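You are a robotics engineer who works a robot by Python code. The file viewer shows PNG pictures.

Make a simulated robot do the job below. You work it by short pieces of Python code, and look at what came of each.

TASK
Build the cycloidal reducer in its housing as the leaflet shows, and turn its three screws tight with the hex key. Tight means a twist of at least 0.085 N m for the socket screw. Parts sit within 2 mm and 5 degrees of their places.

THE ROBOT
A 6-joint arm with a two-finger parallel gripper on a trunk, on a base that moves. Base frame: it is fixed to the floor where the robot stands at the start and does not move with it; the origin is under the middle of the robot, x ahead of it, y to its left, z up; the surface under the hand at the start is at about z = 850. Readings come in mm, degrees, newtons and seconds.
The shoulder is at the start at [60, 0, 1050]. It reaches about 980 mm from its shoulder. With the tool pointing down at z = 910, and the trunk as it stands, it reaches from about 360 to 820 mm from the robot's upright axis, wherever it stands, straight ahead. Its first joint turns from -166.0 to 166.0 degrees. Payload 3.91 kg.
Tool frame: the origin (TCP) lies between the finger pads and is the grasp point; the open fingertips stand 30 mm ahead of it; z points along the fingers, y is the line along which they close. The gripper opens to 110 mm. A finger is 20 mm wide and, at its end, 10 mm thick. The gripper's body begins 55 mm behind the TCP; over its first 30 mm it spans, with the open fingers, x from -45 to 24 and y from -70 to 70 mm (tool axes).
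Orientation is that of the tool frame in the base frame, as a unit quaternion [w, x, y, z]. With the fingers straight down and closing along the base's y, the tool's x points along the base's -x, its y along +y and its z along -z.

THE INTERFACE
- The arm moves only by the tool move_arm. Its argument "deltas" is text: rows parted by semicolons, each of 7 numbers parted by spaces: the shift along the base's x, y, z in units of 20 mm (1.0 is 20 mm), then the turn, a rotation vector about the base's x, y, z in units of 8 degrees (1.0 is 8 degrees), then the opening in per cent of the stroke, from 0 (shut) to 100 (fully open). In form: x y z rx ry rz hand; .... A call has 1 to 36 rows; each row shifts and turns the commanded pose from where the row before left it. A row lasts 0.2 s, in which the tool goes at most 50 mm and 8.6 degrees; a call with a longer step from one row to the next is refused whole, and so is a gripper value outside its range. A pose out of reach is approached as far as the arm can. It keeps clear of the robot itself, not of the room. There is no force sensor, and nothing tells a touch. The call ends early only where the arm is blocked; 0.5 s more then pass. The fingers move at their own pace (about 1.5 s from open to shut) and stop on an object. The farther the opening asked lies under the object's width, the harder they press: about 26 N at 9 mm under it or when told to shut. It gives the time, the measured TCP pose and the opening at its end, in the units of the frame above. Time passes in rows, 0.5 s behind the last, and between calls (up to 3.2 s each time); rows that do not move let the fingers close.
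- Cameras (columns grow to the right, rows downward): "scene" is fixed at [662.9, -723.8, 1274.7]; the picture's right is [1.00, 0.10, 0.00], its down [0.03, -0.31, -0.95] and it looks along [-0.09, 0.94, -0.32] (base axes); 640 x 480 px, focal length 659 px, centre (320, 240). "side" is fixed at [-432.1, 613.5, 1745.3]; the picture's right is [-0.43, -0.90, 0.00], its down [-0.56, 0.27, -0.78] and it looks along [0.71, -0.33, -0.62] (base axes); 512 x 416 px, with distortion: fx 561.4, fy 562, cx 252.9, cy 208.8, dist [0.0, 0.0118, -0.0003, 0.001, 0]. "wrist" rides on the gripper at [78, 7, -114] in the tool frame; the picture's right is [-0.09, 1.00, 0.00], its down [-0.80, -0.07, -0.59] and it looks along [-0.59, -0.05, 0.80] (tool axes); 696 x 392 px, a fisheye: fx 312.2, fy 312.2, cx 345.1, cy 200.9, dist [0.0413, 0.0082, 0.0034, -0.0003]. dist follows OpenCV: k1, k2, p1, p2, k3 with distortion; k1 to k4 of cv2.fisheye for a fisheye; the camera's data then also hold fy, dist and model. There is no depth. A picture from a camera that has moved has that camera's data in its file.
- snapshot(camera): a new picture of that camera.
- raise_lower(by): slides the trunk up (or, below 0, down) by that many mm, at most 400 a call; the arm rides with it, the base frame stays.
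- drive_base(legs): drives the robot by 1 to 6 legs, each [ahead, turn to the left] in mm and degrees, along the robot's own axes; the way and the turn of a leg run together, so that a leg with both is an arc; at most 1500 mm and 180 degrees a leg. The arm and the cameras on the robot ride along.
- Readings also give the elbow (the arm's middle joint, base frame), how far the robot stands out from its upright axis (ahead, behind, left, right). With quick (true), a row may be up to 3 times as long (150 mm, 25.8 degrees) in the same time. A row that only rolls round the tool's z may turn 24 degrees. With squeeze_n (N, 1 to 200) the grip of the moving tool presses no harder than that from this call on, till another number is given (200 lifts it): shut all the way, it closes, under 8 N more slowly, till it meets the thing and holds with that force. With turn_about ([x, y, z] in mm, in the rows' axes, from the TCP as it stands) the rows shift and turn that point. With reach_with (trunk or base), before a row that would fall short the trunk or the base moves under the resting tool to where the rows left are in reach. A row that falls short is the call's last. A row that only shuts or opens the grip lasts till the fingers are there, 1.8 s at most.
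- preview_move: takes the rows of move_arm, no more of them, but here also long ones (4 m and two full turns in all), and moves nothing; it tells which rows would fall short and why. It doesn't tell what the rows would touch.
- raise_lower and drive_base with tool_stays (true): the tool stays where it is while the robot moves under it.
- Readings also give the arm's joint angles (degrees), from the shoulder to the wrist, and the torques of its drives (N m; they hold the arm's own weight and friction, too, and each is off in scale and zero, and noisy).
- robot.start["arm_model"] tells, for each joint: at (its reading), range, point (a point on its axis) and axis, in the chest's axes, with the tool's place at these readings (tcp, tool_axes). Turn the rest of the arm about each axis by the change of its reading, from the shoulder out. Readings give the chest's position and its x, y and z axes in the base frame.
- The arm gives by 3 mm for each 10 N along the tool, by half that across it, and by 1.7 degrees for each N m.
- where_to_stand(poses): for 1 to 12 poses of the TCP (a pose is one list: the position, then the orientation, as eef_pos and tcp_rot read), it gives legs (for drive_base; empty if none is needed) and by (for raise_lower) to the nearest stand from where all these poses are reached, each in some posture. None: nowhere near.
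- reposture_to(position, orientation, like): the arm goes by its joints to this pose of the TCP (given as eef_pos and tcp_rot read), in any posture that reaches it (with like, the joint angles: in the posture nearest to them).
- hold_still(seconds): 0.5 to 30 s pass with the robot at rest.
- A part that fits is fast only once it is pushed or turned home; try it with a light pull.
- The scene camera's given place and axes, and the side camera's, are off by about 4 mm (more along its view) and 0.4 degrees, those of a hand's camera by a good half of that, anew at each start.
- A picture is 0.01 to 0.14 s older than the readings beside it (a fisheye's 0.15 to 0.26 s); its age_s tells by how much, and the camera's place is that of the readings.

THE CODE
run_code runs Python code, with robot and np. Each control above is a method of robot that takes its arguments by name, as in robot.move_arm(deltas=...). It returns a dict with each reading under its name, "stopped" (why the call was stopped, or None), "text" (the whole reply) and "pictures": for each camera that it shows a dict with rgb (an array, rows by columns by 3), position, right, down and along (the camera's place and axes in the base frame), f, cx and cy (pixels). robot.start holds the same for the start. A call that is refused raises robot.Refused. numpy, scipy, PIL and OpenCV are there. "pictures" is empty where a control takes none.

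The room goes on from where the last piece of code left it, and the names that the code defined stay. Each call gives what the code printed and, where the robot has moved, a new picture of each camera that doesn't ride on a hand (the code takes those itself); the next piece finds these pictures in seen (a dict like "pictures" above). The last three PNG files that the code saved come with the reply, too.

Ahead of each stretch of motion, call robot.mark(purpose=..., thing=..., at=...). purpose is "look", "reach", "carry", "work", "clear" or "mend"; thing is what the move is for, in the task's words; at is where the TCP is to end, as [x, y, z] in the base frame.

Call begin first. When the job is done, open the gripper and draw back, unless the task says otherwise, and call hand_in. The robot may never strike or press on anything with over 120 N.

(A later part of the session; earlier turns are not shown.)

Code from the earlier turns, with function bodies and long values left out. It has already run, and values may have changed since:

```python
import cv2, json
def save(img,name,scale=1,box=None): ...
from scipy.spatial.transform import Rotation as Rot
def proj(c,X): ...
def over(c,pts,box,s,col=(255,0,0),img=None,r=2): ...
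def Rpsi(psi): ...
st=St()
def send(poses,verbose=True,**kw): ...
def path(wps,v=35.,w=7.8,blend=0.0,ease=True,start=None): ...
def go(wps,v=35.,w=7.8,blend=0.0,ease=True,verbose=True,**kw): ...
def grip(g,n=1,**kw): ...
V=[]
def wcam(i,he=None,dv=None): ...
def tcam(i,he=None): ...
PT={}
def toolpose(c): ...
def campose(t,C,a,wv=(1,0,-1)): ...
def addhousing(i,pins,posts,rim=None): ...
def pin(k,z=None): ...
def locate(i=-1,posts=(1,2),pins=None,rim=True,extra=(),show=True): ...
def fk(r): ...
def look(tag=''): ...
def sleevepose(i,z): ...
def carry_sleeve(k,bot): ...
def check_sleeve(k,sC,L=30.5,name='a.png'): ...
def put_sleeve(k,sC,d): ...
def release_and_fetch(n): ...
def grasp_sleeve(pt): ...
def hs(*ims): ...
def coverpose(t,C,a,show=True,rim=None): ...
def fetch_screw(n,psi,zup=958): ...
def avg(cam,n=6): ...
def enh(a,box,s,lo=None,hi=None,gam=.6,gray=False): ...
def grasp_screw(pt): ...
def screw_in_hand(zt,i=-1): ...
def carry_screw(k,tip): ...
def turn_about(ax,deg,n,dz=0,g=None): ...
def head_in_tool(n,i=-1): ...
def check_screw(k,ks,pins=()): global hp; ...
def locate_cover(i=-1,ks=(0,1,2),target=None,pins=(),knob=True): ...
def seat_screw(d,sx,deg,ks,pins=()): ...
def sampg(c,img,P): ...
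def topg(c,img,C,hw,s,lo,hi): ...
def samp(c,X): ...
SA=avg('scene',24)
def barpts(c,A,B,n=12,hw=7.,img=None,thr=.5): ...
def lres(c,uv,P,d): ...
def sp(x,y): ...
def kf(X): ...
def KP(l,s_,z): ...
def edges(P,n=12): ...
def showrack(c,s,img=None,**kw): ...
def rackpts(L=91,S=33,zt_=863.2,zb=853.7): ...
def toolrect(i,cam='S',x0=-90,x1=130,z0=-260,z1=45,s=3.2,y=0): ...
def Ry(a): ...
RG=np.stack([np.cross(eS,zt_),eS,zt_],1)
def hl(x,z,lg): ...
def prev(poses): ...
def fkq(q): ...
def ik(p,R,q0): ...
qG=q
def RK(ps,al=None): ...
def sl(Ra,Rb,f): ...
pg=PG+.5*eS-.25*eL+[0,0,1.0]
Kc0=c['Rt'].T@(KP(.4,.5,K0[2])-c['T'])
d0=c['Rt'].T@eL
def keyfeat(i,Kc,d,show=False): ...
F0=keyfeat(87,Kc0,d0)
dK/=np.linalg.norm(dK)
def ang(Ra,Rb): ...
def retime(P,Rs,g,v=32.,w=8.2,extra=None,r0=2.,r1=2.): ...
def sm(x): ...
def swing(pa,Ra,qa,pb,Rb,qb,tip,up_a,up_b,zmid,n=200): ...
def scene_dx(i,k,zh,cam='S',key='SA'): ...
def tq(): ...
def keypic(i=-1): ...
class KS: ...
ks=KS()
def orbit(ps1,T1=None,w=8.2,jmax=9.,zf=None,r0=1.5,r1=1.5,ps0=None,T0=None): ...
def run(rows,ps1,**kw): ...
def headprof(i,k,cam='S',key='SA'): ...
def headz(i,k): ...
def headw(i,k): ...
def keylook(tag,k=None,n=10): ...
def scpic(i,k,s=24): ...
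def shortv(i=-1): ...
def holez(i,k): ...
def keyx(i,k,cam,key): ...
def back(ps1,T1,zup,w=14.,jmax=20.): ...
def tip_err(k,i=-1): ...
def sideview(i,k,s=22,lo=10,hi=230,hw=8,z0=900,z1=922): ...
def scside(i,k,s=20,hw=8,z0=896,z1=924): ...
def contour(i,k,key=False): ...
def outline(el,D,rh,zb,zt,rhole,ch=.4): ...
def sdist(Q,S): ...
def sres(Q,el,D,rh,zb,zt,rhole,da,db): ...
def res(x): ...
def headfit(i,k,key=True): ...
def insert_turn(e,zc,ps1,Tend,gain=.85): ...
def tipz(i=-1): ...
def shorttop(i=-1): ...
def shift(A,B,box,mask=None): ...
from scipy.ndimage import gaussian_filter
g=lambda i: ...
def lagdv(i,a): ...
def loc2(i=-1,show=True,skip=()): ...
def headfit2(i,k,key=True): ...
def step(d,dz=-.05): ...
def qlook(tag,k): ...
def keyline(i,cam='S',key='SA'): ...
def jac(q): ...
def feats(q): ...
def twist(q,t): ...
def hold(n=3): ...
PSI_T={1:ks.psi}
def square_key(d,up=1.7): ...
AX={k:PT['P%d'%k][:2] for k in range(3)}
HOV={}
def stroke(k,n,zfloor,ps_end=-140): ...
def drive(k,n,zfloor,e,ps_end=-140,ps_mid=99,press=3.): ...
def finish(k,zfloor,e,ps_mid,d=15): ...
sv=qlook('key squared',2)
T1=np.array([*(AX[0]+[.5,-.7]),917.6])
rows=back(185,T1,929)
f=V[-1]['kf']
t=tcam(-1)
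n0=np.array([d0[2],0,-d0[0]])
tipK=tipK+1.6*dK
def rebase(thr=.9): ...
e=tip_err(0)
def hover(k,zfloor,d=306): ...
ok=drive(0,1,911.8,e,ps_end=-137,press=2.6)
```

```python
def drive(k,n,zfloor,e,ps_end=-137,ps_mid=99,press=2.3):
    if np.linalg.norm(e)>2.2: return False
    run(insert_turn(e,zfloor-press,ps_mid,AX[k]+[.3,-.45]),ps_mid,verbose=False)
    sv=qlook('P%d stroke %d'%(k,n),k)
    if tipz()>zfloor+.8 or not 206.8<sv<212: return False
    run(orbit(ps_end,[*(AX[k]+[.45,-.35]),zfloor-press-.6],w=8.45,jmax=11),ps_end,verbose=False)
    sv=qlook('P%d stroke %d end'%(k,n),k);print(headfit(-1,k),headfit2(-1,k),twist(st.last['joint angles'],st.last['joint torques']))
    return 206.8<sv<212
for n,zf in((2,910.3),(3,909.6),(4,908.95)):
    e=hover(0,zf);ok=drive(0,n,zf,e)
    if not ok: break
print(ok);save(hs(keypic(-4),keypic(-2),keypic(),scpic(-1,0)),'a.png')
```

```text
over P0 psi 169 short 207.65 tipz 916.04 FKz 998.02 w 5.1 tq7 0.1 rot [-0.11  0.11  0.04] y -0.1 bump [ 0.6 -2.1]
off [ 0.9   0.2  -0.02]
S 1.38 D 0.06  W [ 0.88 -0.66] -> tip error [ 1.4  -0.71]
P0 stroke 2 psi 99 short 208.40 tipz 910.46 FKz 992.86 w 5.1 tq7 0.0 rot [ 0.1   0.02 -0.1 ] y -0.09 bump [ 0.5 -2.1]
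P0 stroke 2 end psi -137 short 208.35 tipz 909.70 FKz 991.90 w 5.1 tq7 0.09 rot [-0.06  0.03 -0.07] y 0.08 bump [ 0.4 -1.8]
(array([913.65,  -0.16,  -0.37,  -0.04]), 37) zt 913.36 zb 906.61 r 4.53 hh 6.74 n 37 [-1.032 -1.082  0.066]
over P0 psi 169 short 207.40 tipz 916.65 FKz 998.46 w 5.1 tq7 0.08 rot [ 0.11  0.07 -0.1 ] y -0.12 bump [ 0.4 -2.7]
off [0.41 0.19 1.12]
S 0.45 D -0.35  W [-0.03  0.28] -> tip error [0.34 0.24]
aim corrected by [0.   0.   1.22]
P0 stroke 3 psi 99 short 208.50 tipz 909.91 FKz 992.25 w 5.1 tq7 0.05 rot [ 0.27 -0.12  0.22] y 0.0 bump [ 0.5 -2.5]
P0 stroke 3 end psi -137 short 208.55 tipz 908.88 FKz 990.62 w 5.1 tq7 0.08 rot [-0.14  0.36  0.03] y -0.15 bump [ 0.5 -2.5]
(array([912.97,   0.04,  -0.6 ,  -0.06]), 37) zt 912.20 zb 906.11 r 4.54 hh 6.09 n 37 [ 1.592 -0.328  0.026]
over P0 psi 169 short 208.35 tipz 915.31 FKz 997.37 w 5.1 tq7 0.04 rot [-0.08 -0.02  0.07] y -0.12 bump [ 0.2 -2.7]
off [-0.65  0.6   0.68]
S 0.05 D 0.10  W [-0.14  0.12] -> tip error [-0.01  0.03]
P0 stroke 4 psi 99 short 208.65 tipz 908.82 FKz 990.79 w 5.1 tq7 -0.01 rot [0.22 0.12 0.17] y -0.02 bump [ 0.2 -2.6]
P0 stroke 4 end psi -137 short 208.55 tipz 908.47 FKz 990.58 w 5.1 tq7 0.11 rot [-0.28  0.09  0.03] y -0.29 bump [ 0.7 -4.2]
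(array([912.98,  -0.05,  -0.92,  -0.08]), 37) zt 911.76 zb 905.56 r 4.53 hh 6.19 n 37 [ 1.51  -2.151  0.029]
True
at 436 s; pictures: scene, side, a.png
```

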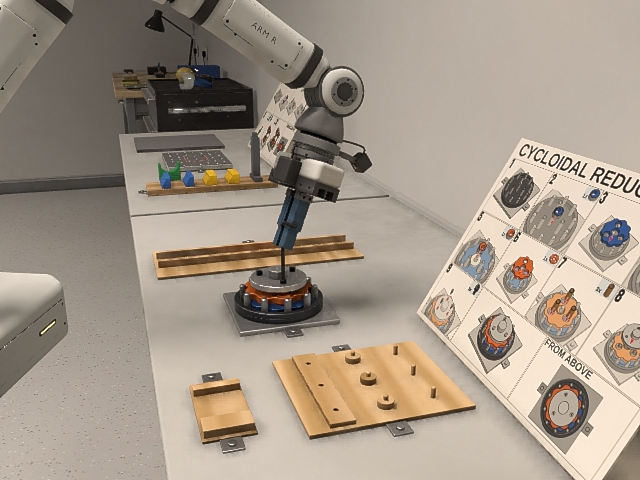

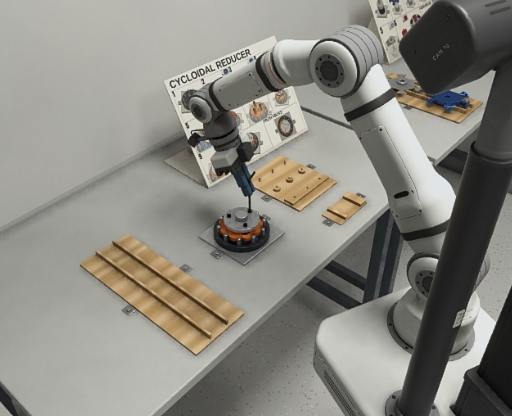

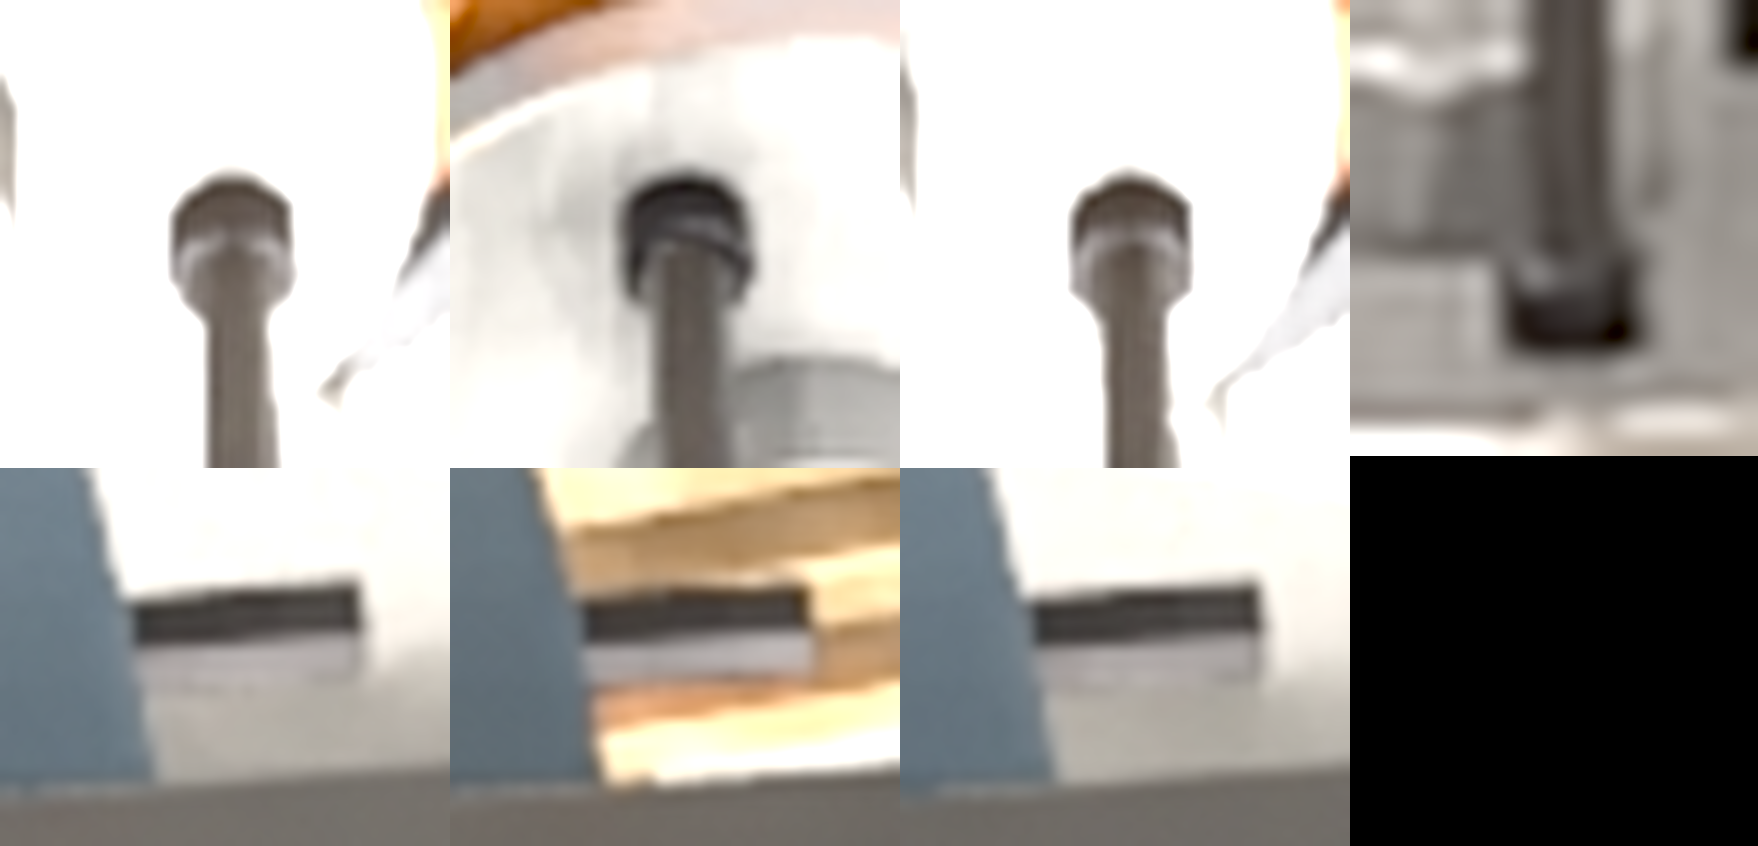

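```python
def finish(k,zfloor,e,ps_mid,d=15,press=2.8):
    T0=ks.T.copy();T1=np.array([*(T0[:2]-.85*e),zfloor-press]);T2=np.array([*(AX[k]+[.35,-.45]),zfloor-press-.3]);ps0=ks.psi;R=RK(ps0);P=[];Rs=[];vs=[];Q=[];q=np.array([-21.0,26,0,105,0,55,21-ps0])
    for f in np.linspace(0,1,20,endpoint=False):
        T=T0+(T1-T0)*min(1,f*3.5);T[2]=T0[2]+(T1[2]+1-T0[2])*f;P.append(T-R@tipK);Rs.append(R);vs.append(2.4)
    for f in np.linspace(0,1,70):
        R=RK(ps0+(ps_mid-ps0)*f**1.5);T=T1+(T2-T1)*min(1,f*1.5)+[0,0,max(0,1-6*f)];P.append(T-R@tipK);Rs.append(R);vs.append(1.6)
    for p,R in zip(P,Rs): q=ik(p,R,q);Q.append(q)
    rows=retime(P,Rs,0,v=np.array(vs),w=8.4,extra=np.abs(np.diff(Q,axis=0)).max(1)/11,r0=1.5,r1=1.5);print(len(rows));run(rows+rows[-1:],ps_mid,verbose=False)
    sv=qlook('P%d last stroke'%k,k);tw=twist(st.last['joint angles'],st.last['joint torques']);print(tw)
    if tipz()>zfloor+1.0 or sv<206.3: return
    while sv>206.3 and tw[2]<.15 and ks.psi-d>=-137:
        step(d,-.03);sv=qlook('P%d tighten'%k,k);tw=twist(st.last['joint angles'],st.last['joint torques']);print('   ',tw)
e=hover(0,908.3)
if np.linalg.norm(e)<2.2: finish(0,908.3,e,4,d=16)
save(hs(keypic(-3),keypic(-2),keypic(),scpic(-1,0)),'a.png')
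```

```text
over P0 psi 169 short 208.40 tipz 915.16 FKz 996.71 w 5.2 tq7 0.07 rot [-0.18  0.06  0.21] y -0.16 bump [ 0.6 -3.5]
off [0.01 0.33 0.67]
S 0.46 D 0.53  W [ 0.21 -0.43] -> tip error [ 0.48 -0.57]
29
P0 last stroke psi 4 short 208.65 tipz 907.89 FKz 990.02 w 5.2 tq7 0.02 rot [ 0.13 -0.08 -0.02] y 0.12 bump [ 0.2 -3.3]
[-0.188  1.358 -0.04 ]
P0 tighten psi -12 short 208.65 tipz 907.43 FKz 989.51 w 5.2 tq7 0.01 rot [-0.07 -0.34  0.07] y -0.03 bump [ 0.4 -3.3]
    [-0.738  0.58  -0.028]
P0 tighten psi -28 short 208.25 tipz 907.78 FKz 990.21 w 5.2 tq7 0.15 rot [ 0.05 -0.31  0.28] y -0.1 bump [ 0.6 -3.4]
    [1.845 0.169 0.11 ]
P0 tighten psi -44 short 205.70 tipz 907.55 FKz 989.58 w 5.2 tq7 0.25 rot [-0.2  -0.23  0.44] y -0.14 bump [-0.9 -2.8]
    [0.914 1.425 0.203]
at 451 s; pictures: scene, side, a.png
```

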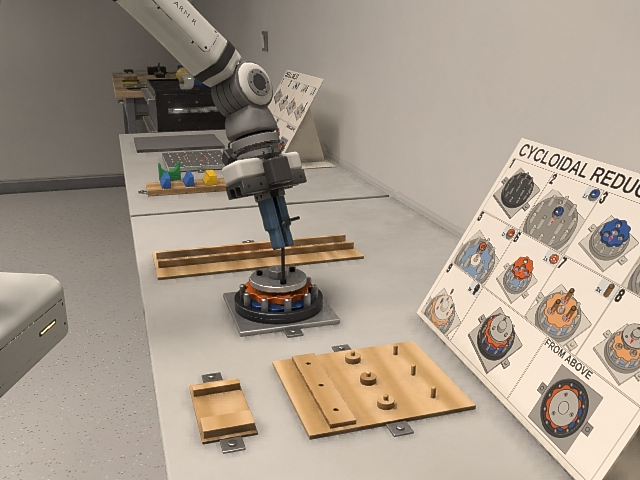

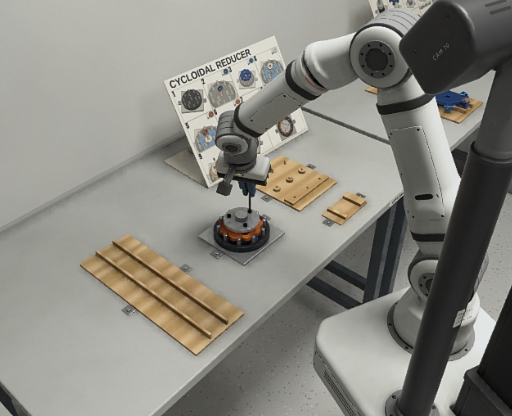

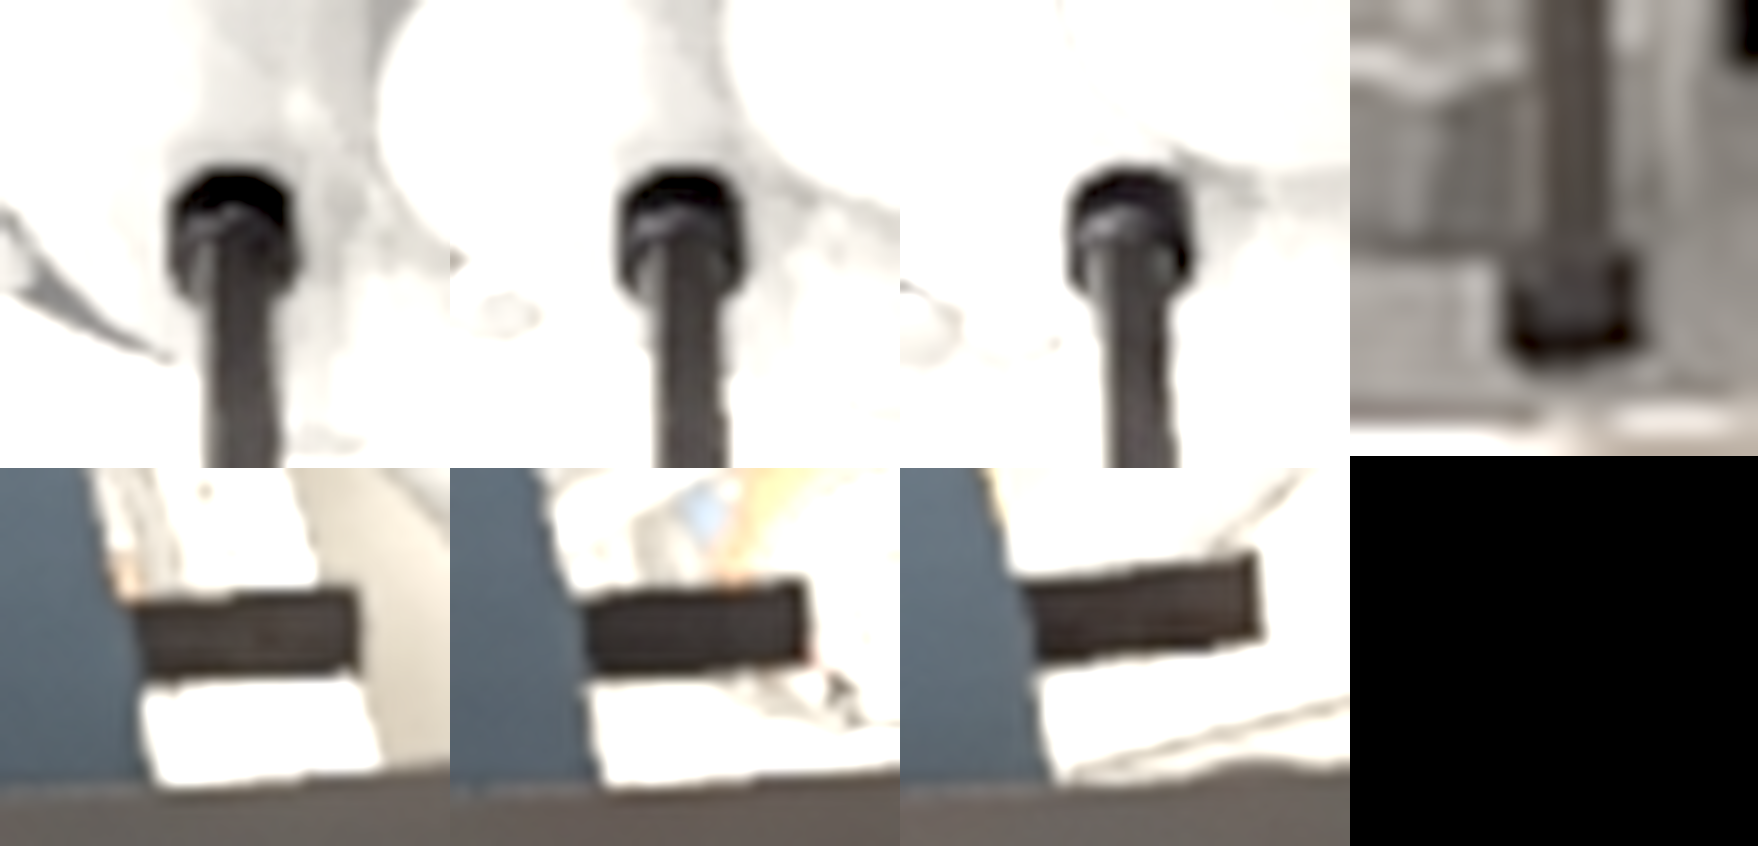

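```python
rs=hold(2);print(np.round(Rot.from_matrix(fk(rs[-1])[1]@st.R.T).as_rotvec(degrees=True),2))
```

```text
[0.14, 0.13] twist [0.227 1.483 0.088]
[-0.24 -0.3   0.33]
at 452 s; pictures: scene, side
```

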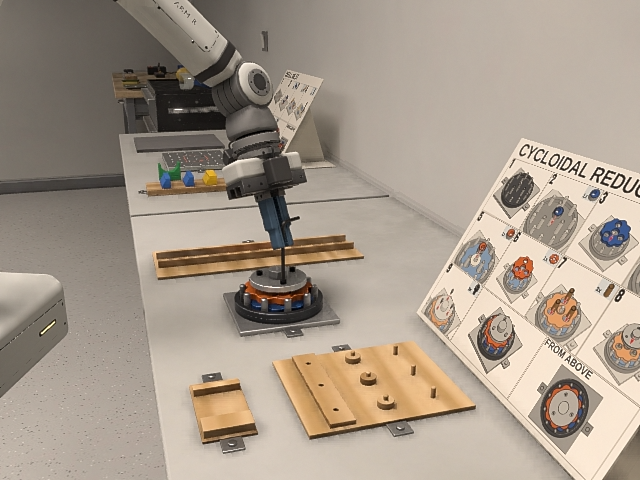

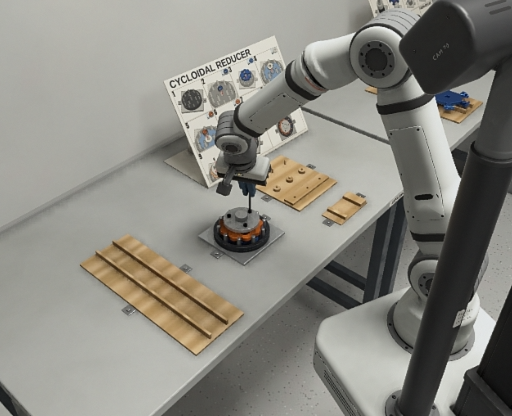

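```python
step(8,0);sv=qlook('P0 tighten',0);print(twist(st.last['joint angles'],st.last['joint torques']));rs=hold(2);PSI_T[0]=ks.psi
save(hs(keypic(-2),keypic(),enh(V[-1]['avg'],(325,120,365,232),7,0,170,.7)),'a.png')
```

```text
P0 tighten psi -52 short 204.15 tipz 907.70 FKz 989.73 w 5.1 tq7 0.18 rot [-0.41 -0.3   0.36] y -0.12 bump [-1.1 -2.6]
[0.944 0.098 0.148]
[0.22, 0.21] twist [0.914 0.397 0.182]
at 454 s; pictures: scene, side, a.png
```

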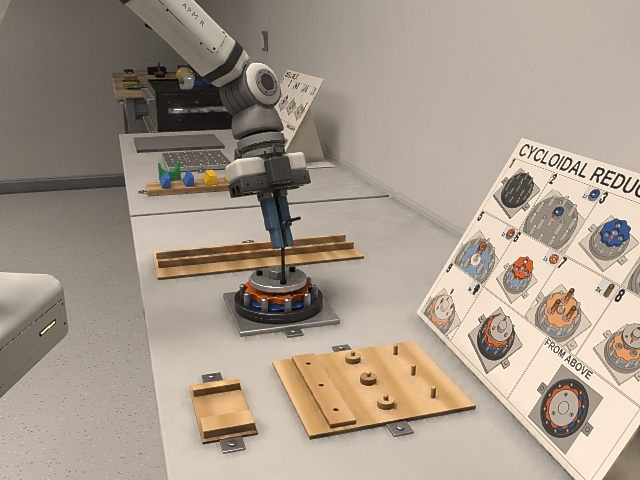

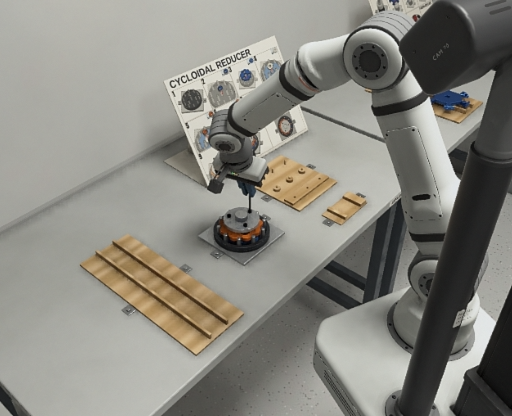

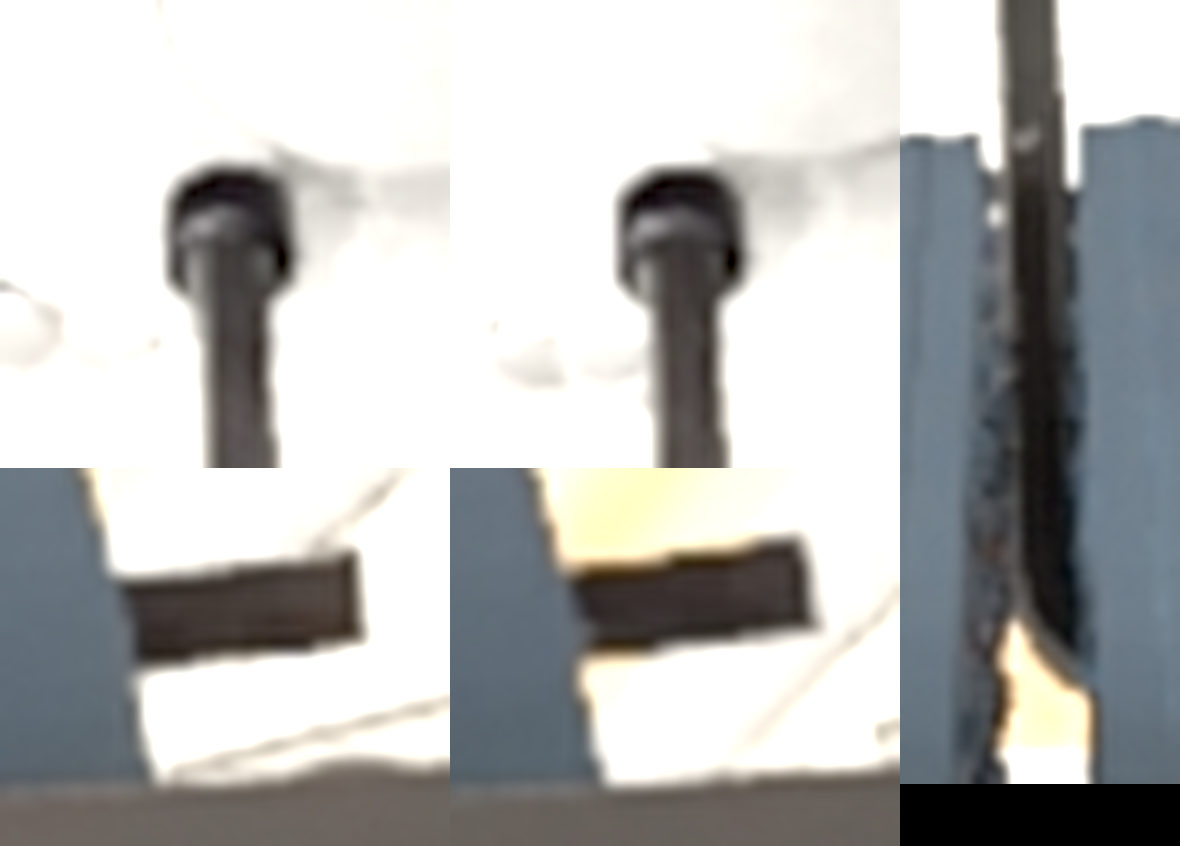

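```python
def hexphase(i,k,zt):
    c=wcam(i);H=np.array([*PT['P%d'%k][:2],zt-2.2]);s_=16;xs=np.arange(-6,6,1/s_);X,Y=np.meshgrid(xs,xs)
    # centre from the head's outline
    Q,el,D=contour(i,k,False)
    g=sampg(c,V[i]['avg'],np.stack([H[0]+X,H[1]+Y,np.full_like(X,H[2])],-1));g=gaussian_filter(g,2.5)
    v=c['position']-H;az=np.arctan2(v[1],v[0]);elv=np.arctan2(v[2],np.hypot(*v[:2]));cx,cy=-np.cos(az)*1.0/np.tan(elv),-np.sin(az)*1.0/np.tan(elv)
    gy,gx=np.gradient(g);r=np.hypot(X-cx,Y-cy);th=np.arctan2(Y-cy,X-cx);far=np.cos(th-az)<-.1
    gr=gx*np.cos(th)+gy*np.sin(th);w=(r>1.0)&(r<2.7)&far&(gr<0);m=np.hypot(gx,gy)**2*w;z=(m*np.exp(6j*np.arctan2(gy,gx))).sum()/m.sum()
    return (np.degrees(np.angle(z))/6+30)%60,abs(z),np.degrees(elv)
def phases(k,rng,zt,show=None):
    o=[];ims=[]
    for i in rng:
        c=wcam(i);uv=proj(c,[*PT['P%d'%k][:2],zt])[0]
        if uv[1]<10 or 'avg' not in V[i]: continue
        p,a,el=hexphase(i,k,zt)
        if el>54 and a>.2: o.append((i,p,a,el))
    o.sort(key=lambda x:-x[3]);z=sum(a*np.exp(6j*np.radians(p)) for i,p,a,el in o)
    print('P%d'%k,'mean %.1f'%((np.degrees(np.angle(z))/6)%60),[(i,round(p),round(a,2),round(el)) for i,p,a,el in o])
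    for i,p,a,el in o[:7]:
        im=topg(wcam(i),V[i]['avg'],[*PT['P%d'%k][:2],zt-1.5],6,22,5,85).copy();cv2.putText(im,'P%d v%d'%(k,i),(5,16),0,.55,(255,0,0),1);ims.append(im)
    return hs(*ims)
print('before');phases(2,range(88,120),915);phases(0,range(88,141),915)
print('after');a=phases(1,range(121,len(V)),911.5);b=phases(2,range(143,len(V)),911.5)
W=max(a.shape[1],b.shape[1]);save(np.vstack([np.pad(x,((0,0),(0,W-x.shape[1]),(0,0))) for x in(a,b)]),'a.png')
```

```text
before
P2 mean 36.5 [(116, 38, np.float64(0.63), 64), (102, 40, np.float64(0.67), 63), (103, 36, np.float64(0.6), 63), (91, 28, np.float64(0.39), 63), (115, 38, np.float64(0.6), 63), (117, 34, np.float64(0.4), 60), (104, 38, np.float64(0.43), 59), (114, 35, np.float64(0.39), 58), (100, 37, np.float64(0.43), 55)]
P0 mean 38.9 [(130, 37, np.float64(0.62), 64), (100, 46, np.float64(0.57), 64), (124, 37, np.float64(0.42), 64), (133, 35, np.float64(0.45), 64), (113, 38, np.float64(0.34), 64), (127, 35, np.float64(0.37), 63), (97, 39, np.float64(0.58), 63), (94, 40, np.float64(0.51), 63), (114, 34, np.float64(0.48), 62), (121, 38, np.float64(0.52), 61), (101, 21, np.float64(0.26), 61), (112, 41, np.float64(0.46), 60), (90, 40, np.float64(0.59), 58), (125, 2, np.float64(0.37), 58), (131, 44, np.float64(0.38), 57), (111, 40, np.float64(0.74), 56)]
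after
P1 mean 55.6 [(132, 51, np.float64(0.51), 64), (129, 59, np.float64(0.49), 64), (126, 51, np.float64(0.43), 64), (123, 55, np.float64(0.49), 63), (124, 55, np.float64(0.39), 60), (133, 54, np.float64(0.42), 60), (127, 2, np.float64(0.34), 60), (130, 58, np.float64(0.43), 60), (145, 49, np.float64(0.21), 59), (148, 55, np.float64(0.55), 59), (154, 57, np.float64(0.41), 59), (151, 4, np.float64(0.22), 58), (159, 56, np.float64(0.66), 56)]
P2 mean 53.2 [(158, 58, np.float64(0.57), 64), (159, 58, np.float64(0.3), 64), (160, 58, np.float64(0.64), 63), (157, 42, np.float64(0.51), 63), (156, 47, np.float64(0.41), 60)]
at 454 s; pictures: a.png
```

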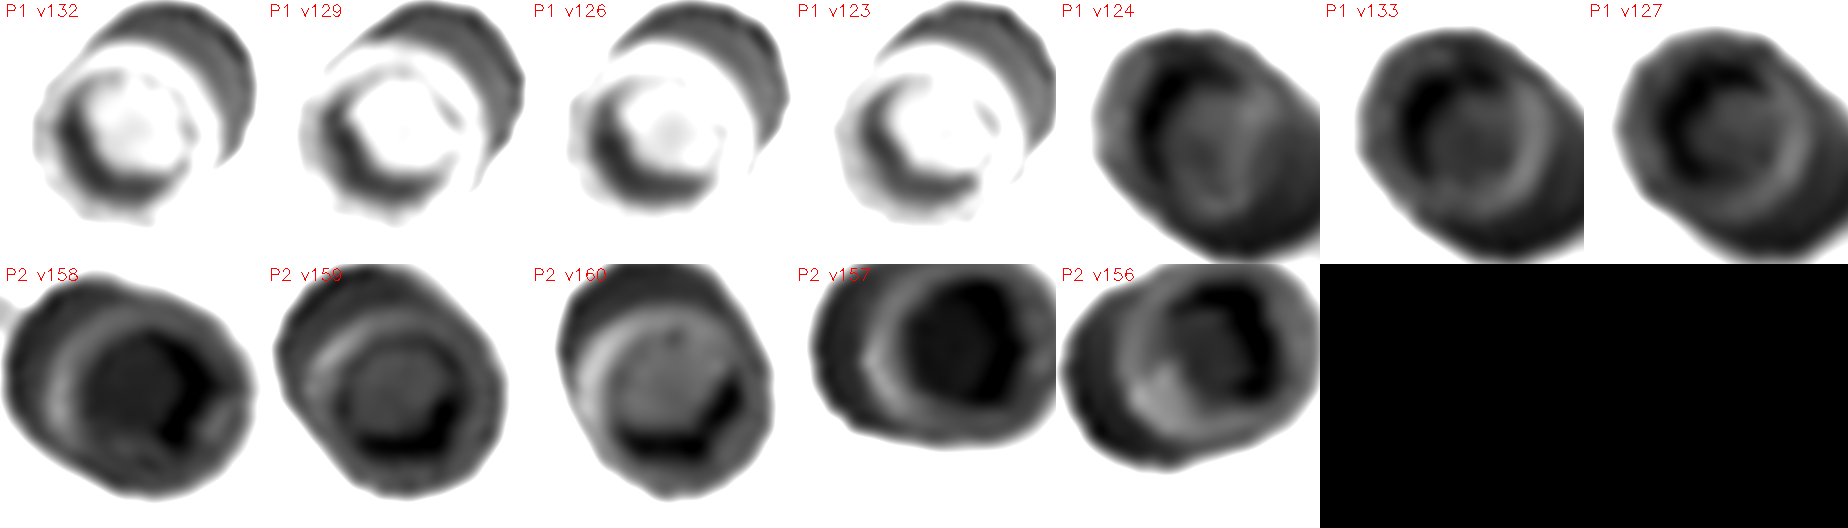

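```python
square_key(23,up=1.4)
sv=qlook('key squared',0)
pa=st.p.copy();Ra=st.R.copy();qa=np.array(st.last['joint angles']);pb=pg+[0,0,10]
P,Rs=swing(pa,Ra,qa,pb,RG,qG,tipK,.28,.35,950)
# hold the hand's pose till the key is out of the socket
P0_=[pa+[0,0,z] for z in np.linspace(0,8,8,endpoint=False)];P,Rs=swing(pa+[0,0,8],Ra,qa,pb,RG,qG,tipK,.25,.4,948);P=np.vstack([P0_,P]);Rs=[Ra]*8+Rs
vv=np.interp(np.arange(len(P))/len(P),[0,.04,.12,.88,.96,1],[4.5,7,32,32,12,5])
rows=retime(P,Rs,0,v=vv,w=8.3);q=qa
for k,(p,R,g) in enumerate(rows):
    q=ik(p,R,q);print(k,np.round(p+R@tipK),np.round(p),'motor z',round((p+R@[-45,0,-55])[2]),'body z',round(min((p+R@[x,y,-55])[2] for x in(-24,24) for y in(-70,70))),np.round(q))
save(hs(keypic(-2),keypic()),'a.png')
```

```text
t 455.8 pos [505.6, 180.3, 990.8] cmd [502.947 181.042 988.652] err [ 2.653 -0.742  2.148] rot err [ 0.06   0.218 -0.076] psi -29.1 w 5.9 stopped None
   j [-30.4, 16.9, 0.0, 119.6, -34.3, 36.6, 86.1] tq [-0.83, -13.3, 0.69, -7.21, -0.06, -0.16, 0.09] chest [1.2, 0.9, 1049.0]
t 456.4 pos [505.5, 180.1, 990.8] cmd [502.947 181.042 988.652] err [ 2.553 -0.942  2.148] rot err [ 0.06   0.218 -0.076] psi -29.1 w 4.9 stopped None
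   j [-30.4, 16.9, 0.0, 119.5, -34.4, 36.7, 86.1] tq [-0.05, -12.59, 0.89, -7.64, -0.12, -0.21, 0.05] chest [1.1, 1.0, 1049.0]
key squared psi -29 short 209.45 tipz 908.44 FKz 990.59 w 4.9 tq7 0.05 rot [-0.05  0.09 -0.07] y -0.34 bump [ 0.5 -2.9]
0 [513. 176. 908.] [503. 181. 990.] motor z 1058 body z 1031 [-30.  17.   0. 120. -35.  36.  86.]
1 [513. 176. 911.] [503. 181. 993.] motor z 1062 body z 1035 [-30.  16.   0. 120. -34.  37.  86.]
2 [513. 176. 918.] [ 503.  181. 1000.] motor z 1068 body z 1041 [-30.  16.   0. 119. -33.  38.  85.]
3 [512. 175. 936.] [ 504.  181. 1018.] motor z 1086 body z 1059 [-30.  15.   0. 117. -30.  42.  82.]
4 [508. 160. 947.] [ 509.  168. 1029.] motor z 1095 body z 1067 [-28.  16.   0. 112. -24.  51.  77.]
5 [502. 142. 948.] [ 514.  152. 1030.] motor z 1093 body z 1065 [-25.  19.   0. 108. -19.  58.  74.]
6 [497. 125. 948.] [ 518.  132. 1028.] motor z 1087 body z 1061 [-22.  21.   0. 104. -15.  64.  70.]
7 [492. 107. 948.] [ 522.  110. 1025.] motor z 1079 body z 1057 [-17.  24.   0. 100. -10.  70.  66.]
8 [486.  89. 948.] [ 525.   86. 1021.] motor z 1069 body z 1048 [-13.  27.   0.  98.  -6.  75.  62.]
9 [481.  72. 948.] [ 526.   61. 1017.] motor z 1058 body z 1037 [-8. 29.  0. 95. -1. 80. 58.]
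10 [476.  55. 948.] [ 526.   35. 1011.] motor z 1045 body z 1026 [-3. 31.  0. 94.  3. 84. 54.]
11 [471.  38. 948.] [ 524.    9. 1005.] motor z 1031 body z 1016 [ 2. 34.  0. 92.  7. 87. 50.]
12 [466.  22. 948.] [520. -16. 998.] motor z 1017 body z 1005 [ 7. 36.  0. 92. 11. 90. 46.]
13 [462.   7. 948.] [514. -40. 991.] motor z 1002 body z 995 [12. 38.  0. 92. 15. 93. 42.]
14 [457.  -7. 946.] [507. -62. 982.] motor z 985 body z 983 [17. 40.  0. 92. 19. 95. 38.]
15 [453. -20. 941.] [500. -82. 970.] motor z 966 body z 970 [21. 42.  0. 92. 23. 96. 33.]
16 [450. -31. 934.] [ 491. -100.  955.] motor z 945 body z 955 [25. 45.  0. 93. 27. 97. 28.]
17 [448. -39. 920.] [ 483. -112.  934.] motor z 917 body z 933 [29. 48.  0. 95. 31. 97. 23.]
18 [448. -39. 897.] [ 481. -114.  908.] motor z 888 body z 908 [30. 51.  0. 95. 33. 95. 20.]
19 [448. -39. 884.] [ 481. -114.  895.] motor z 876 body z 895 [30. 52.  0. 95. 33. 95. 19.]
20 [448. -39. 878.] [ 481. -114.  889.] motor z 870 body z 889 [30. 53.  0. 94. 33. 94. 19.]
21 [448. -39. 877.] [ 481. -114.  888.] motor z 868 body z 887 [30. 53.  0. 94. 33. 94. 19.]
at 456 s; pictures: scene, side, a.png
```

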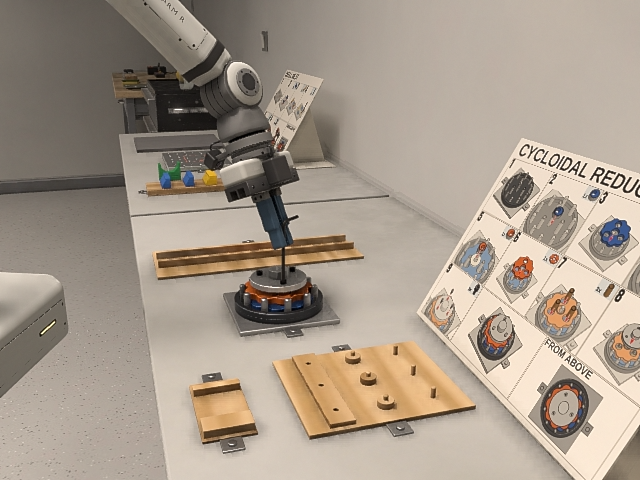

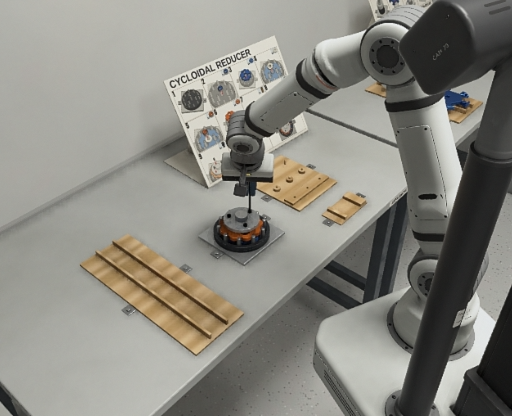

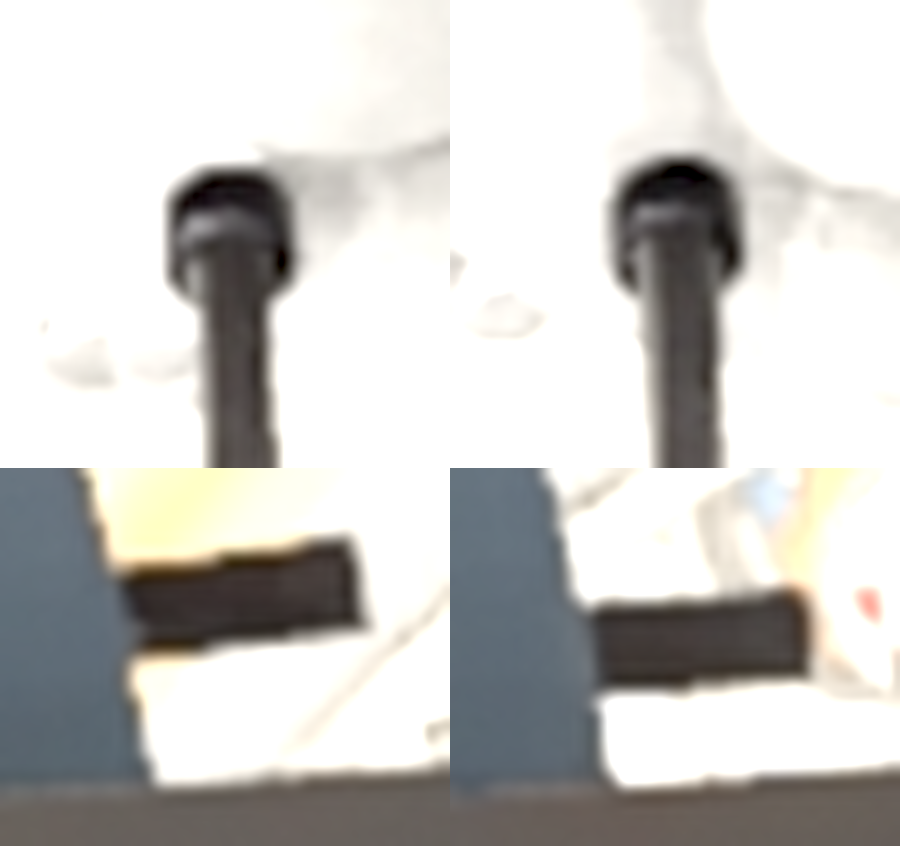

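```python
robot.mark(purpose='carry',thing='hex key back to its rack',at=list(pg))
send(rows+rows[-1:])
c=look('key over rack');V[-1]['avg']=avg('wrist',12);V[-1]['DA']=avg('side',12)
f=keyfeat(-1,Kc0,d0);print(f['y'],f['end'],f['endpx']-F0['endpx'],f['bump']-F0['bump'],shorttop())
print('rel. to the grip pose',np.round(c['T']-wcam(87)['T'],2),np.round(Rot.from_matrix(c['Rt']@wcam(87)['Rt'].T).as_rotvec(degrees=True),2))
bb=(290,65,450,240);a2=enh(V[-1]['avg'],bb,5,0,230,.7);over(c,rackpts(L=92.5)[0],bb,5,(0,0,255),img=a2,r=1.3)
save(hs(enh(V[87]['avg'],bb,5,0,230,.7),a2),'a.png')
```

```text
t 461.1 pos [481.3, -114.4, 889.0] cmd [ 480.544 -114.467  887.84 ] err [0.756 0.067 1.16 ] rot err [-0.196 -0.1   -0.151] psi -66.5 w 4.8 stopped None
   j [30.0, 52.9, 0.0, 94.6, 33.2, 93.8, 18.7] tq [0.2, -21.2, 1.02, -5.17, 0.44, 1.0, 0.02] chest [1.4, 0.9, 1048.9]
view 162 key over rack T [ 480.734 -113.868  888.402] T-cmd [0.19  0.599 0.562] rot-cmd [-0.143 -0.053 -0.083] age 0.207
[-0.32 -0.27 -0.14 -0.05  0.01 -0.17 -0.17] 98.35 [-0.13 -2.55] [ 0.17 -2.05] 209.75
rel. to the grip pose [ 0.39 -0.06 11.17] [-0.05 -0.29  0.1 ]
at 461 s; pictures: scene, side, a.png
```

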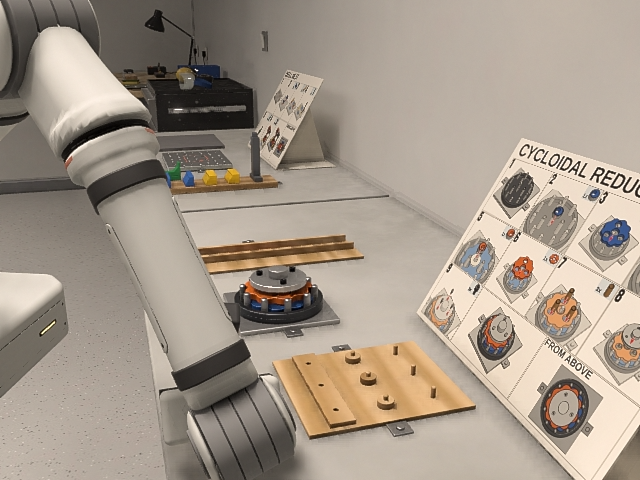

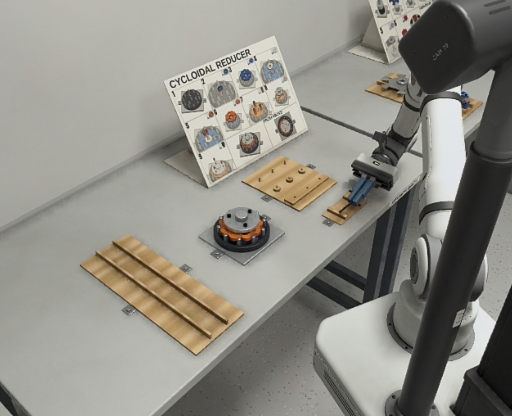

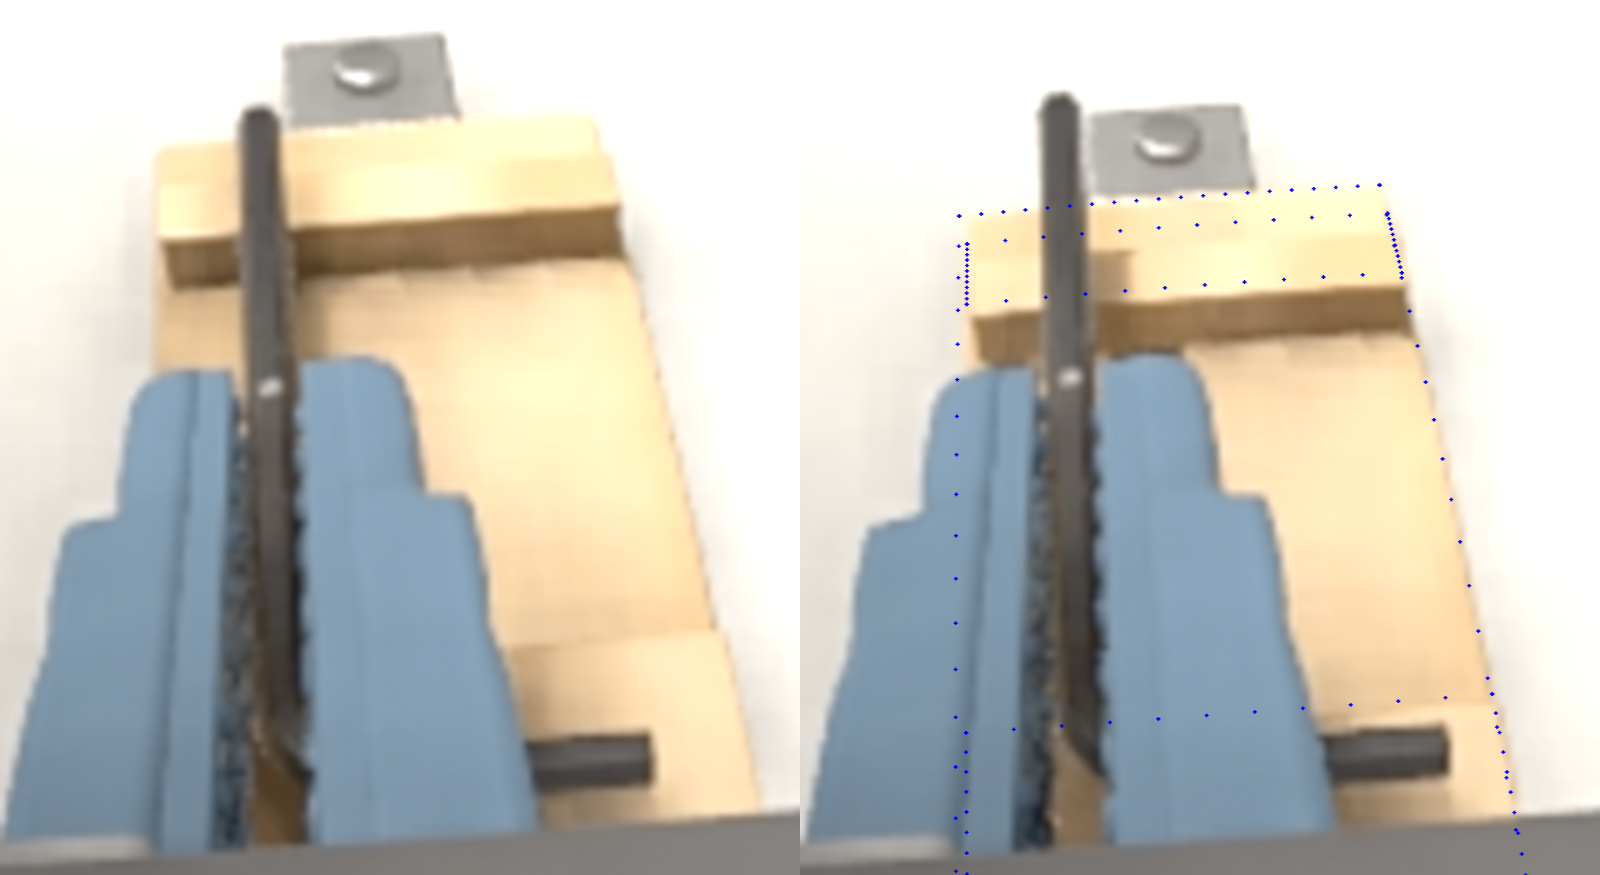

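```python
p=st.p+[-.3,0,-11.3]
rows=path([(p+[0,0,3],None,0,4),(p,None,0,1.5)],blend=.5);send(rows+[(p,st.R,0)])
c=look('key down');print('rel. to the grip pose',np.round(c['T']-wcam(87)['T'],2));a1=enh(avg('wrist',6),bb,5,0,230,.7)
robot.mark(purpose='clear',thing='hex key',at=list(p+[0,0,120]))
if abs((c['T']-wcam(87)['T'])[2])<1.2:
    grip(15);c=look('key released')
save(hs(a1,enh(avg('wrist',6),bb,5,0,230,.7)),'a.png')
```

```text
t 462.8 pos [481.6, -114.0, 878.1] cmd [ 480.244 -114.467  876.54 ] err [1.356 0.467 1.56 ] rot err [-0.31  -0.1   -0.046] psi -66.5 w 4.8 stopped None
   j [30.0, 54.0, 0.0, 94.2, 33.1, 93.1, 18.3] tq [-0.2, -21.0, 0.72, -4.93, 0.51, 1.0, 0.04] chest [1.3, 0.9, 1048.9]
view 163 key down T [ 480.363 -113.866  878.238] T-cmd [0.119 0.601 1.698] rot-cmd [-0.217 -0.077 -0.043] age 0.208
rel. to the grip pose [ 0.02 -0.06  1.  ]
t 463.6 pos [481.9, -113.9, 877.7] cmd [ 480.244 -114.467  876.54 ] err [1.656 0.567 1.16 ] rot err [ 0.042 -0.027 -0.055] psi -66.4 w 14.7 stopped None
   j [30.0, 54.2, 0.0, 94.0, 33.2, 93.3, 18.2] tq [-0.07, -21.46, 0.87, -4.5, 0.48, 0.99, 0.04] chest [1.4, 0.9, 1048.9]
view 164 key released T [ 481.254 -113.865  877.61 ] T-cmd [1.01  0.602 1.069] rot-cmd [-0.009 -0.068 -0.014] age 0.209
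at 464 s; pictures: scene, side, a.png
```

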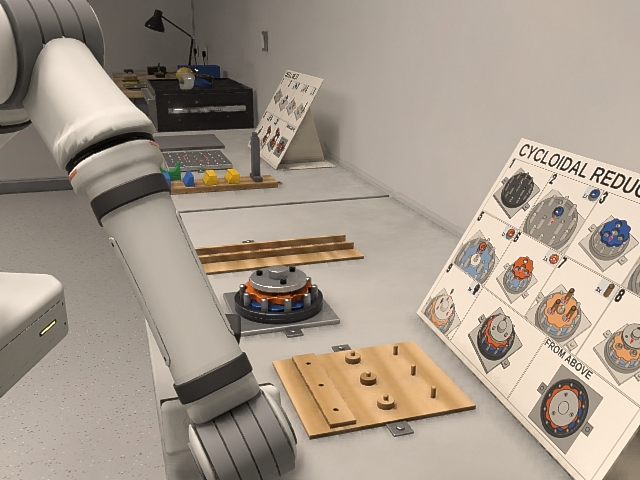

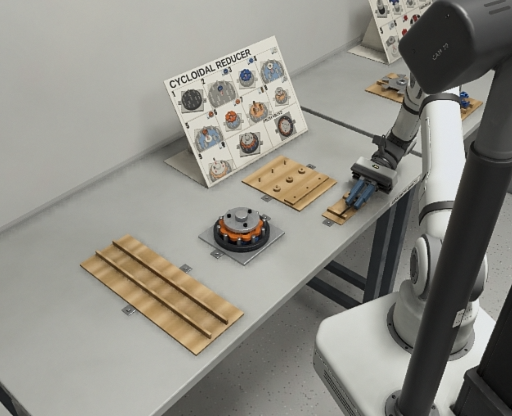

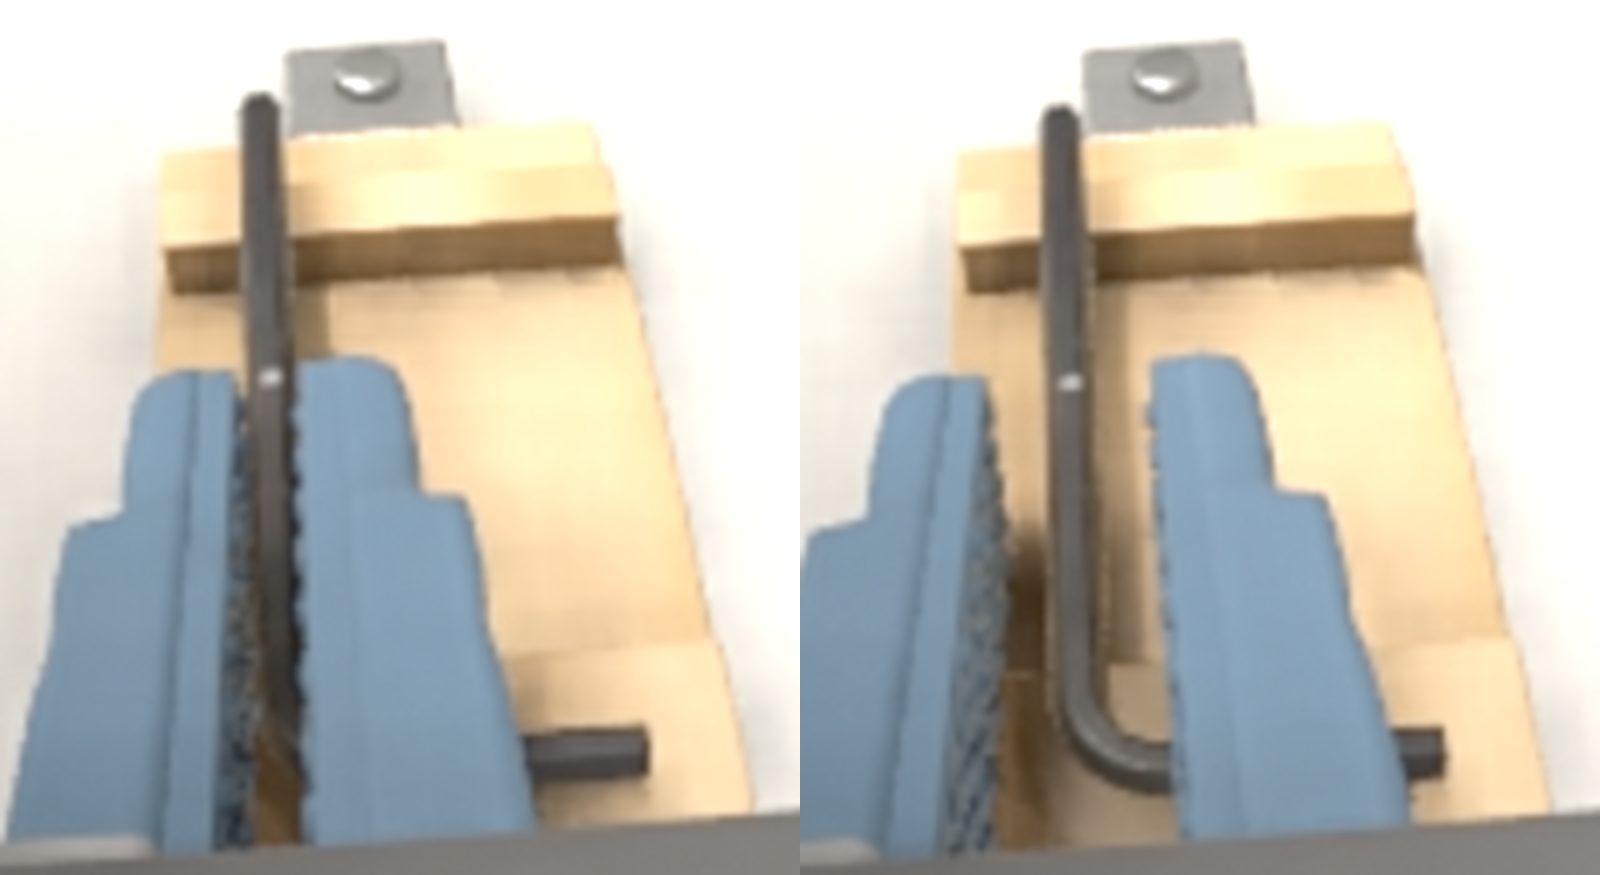

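```python
p0=st.p.copy();R0=st.R.copy();R1=sl(RG,Rpsi(-66.4),.45);p1=np.array([500,-60,1060.])
robot.mark(purpose='clear',thing='hex key',at=list(p1))
go([(p0+[0,0,18],None,15,10),(p0+[2,4,60],sl(R0,R1,.15),60,25),(p1,R1,90,32)],blend=.8)
send([(st.p,st.R,90)],verbose=False) if st.last['gripper_width']<60 else None
c=look('end');SA2=avg('scene',16);DA2=avg('side',12);WA=avg('wrist',8)
save(hs(enh(SA2,(215,245,350,345),8,0,230,.8),enh(SA2,(180,365,270,455),8,0,255,.8)),'a.png')
save(hs(enh(DA2,(195,195,290,270),9,0,230,.8),enh(SA,(180,365,270,455),7,0,255,.8)),'b.png');save(WA.astype(np.uint8),'c.png',2)
print('key vs start (px)',shift(SA,SA2,(196,376,246,425)),'housing',shift(V[88]['SA'],SA2,(250,295,310,320)))
```

```text
t 466.2 pos [500.1, -59.0, 1062.4] cmd [ 500.  -60. 1060.] err [0.1 1.  2.4] rot err [-0.02  -0.183 -0.096] psi -66.4 w 89.7 stopped None
   j [19.3, 23.0, 0.0, 101.2, 26.4, 83.4, 37.4] tq [0.36, -15.61, 0.73, -7.18, 0.65, 0.59, -0.02] chest [1.2, 1.0, 1049.0]
view 165 end T [ 499.945  -59.274 1062.228] T-cmd [-0.055  0.726  2.228] rot-cmd [ 0.048 -0.183 -0.046] age 0.212
key vs start (px) [ 0.08 -0.12] housing [-0.   -0.05]
at 466 s; pictures: scene, side, a.png, b.png, c.png
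```

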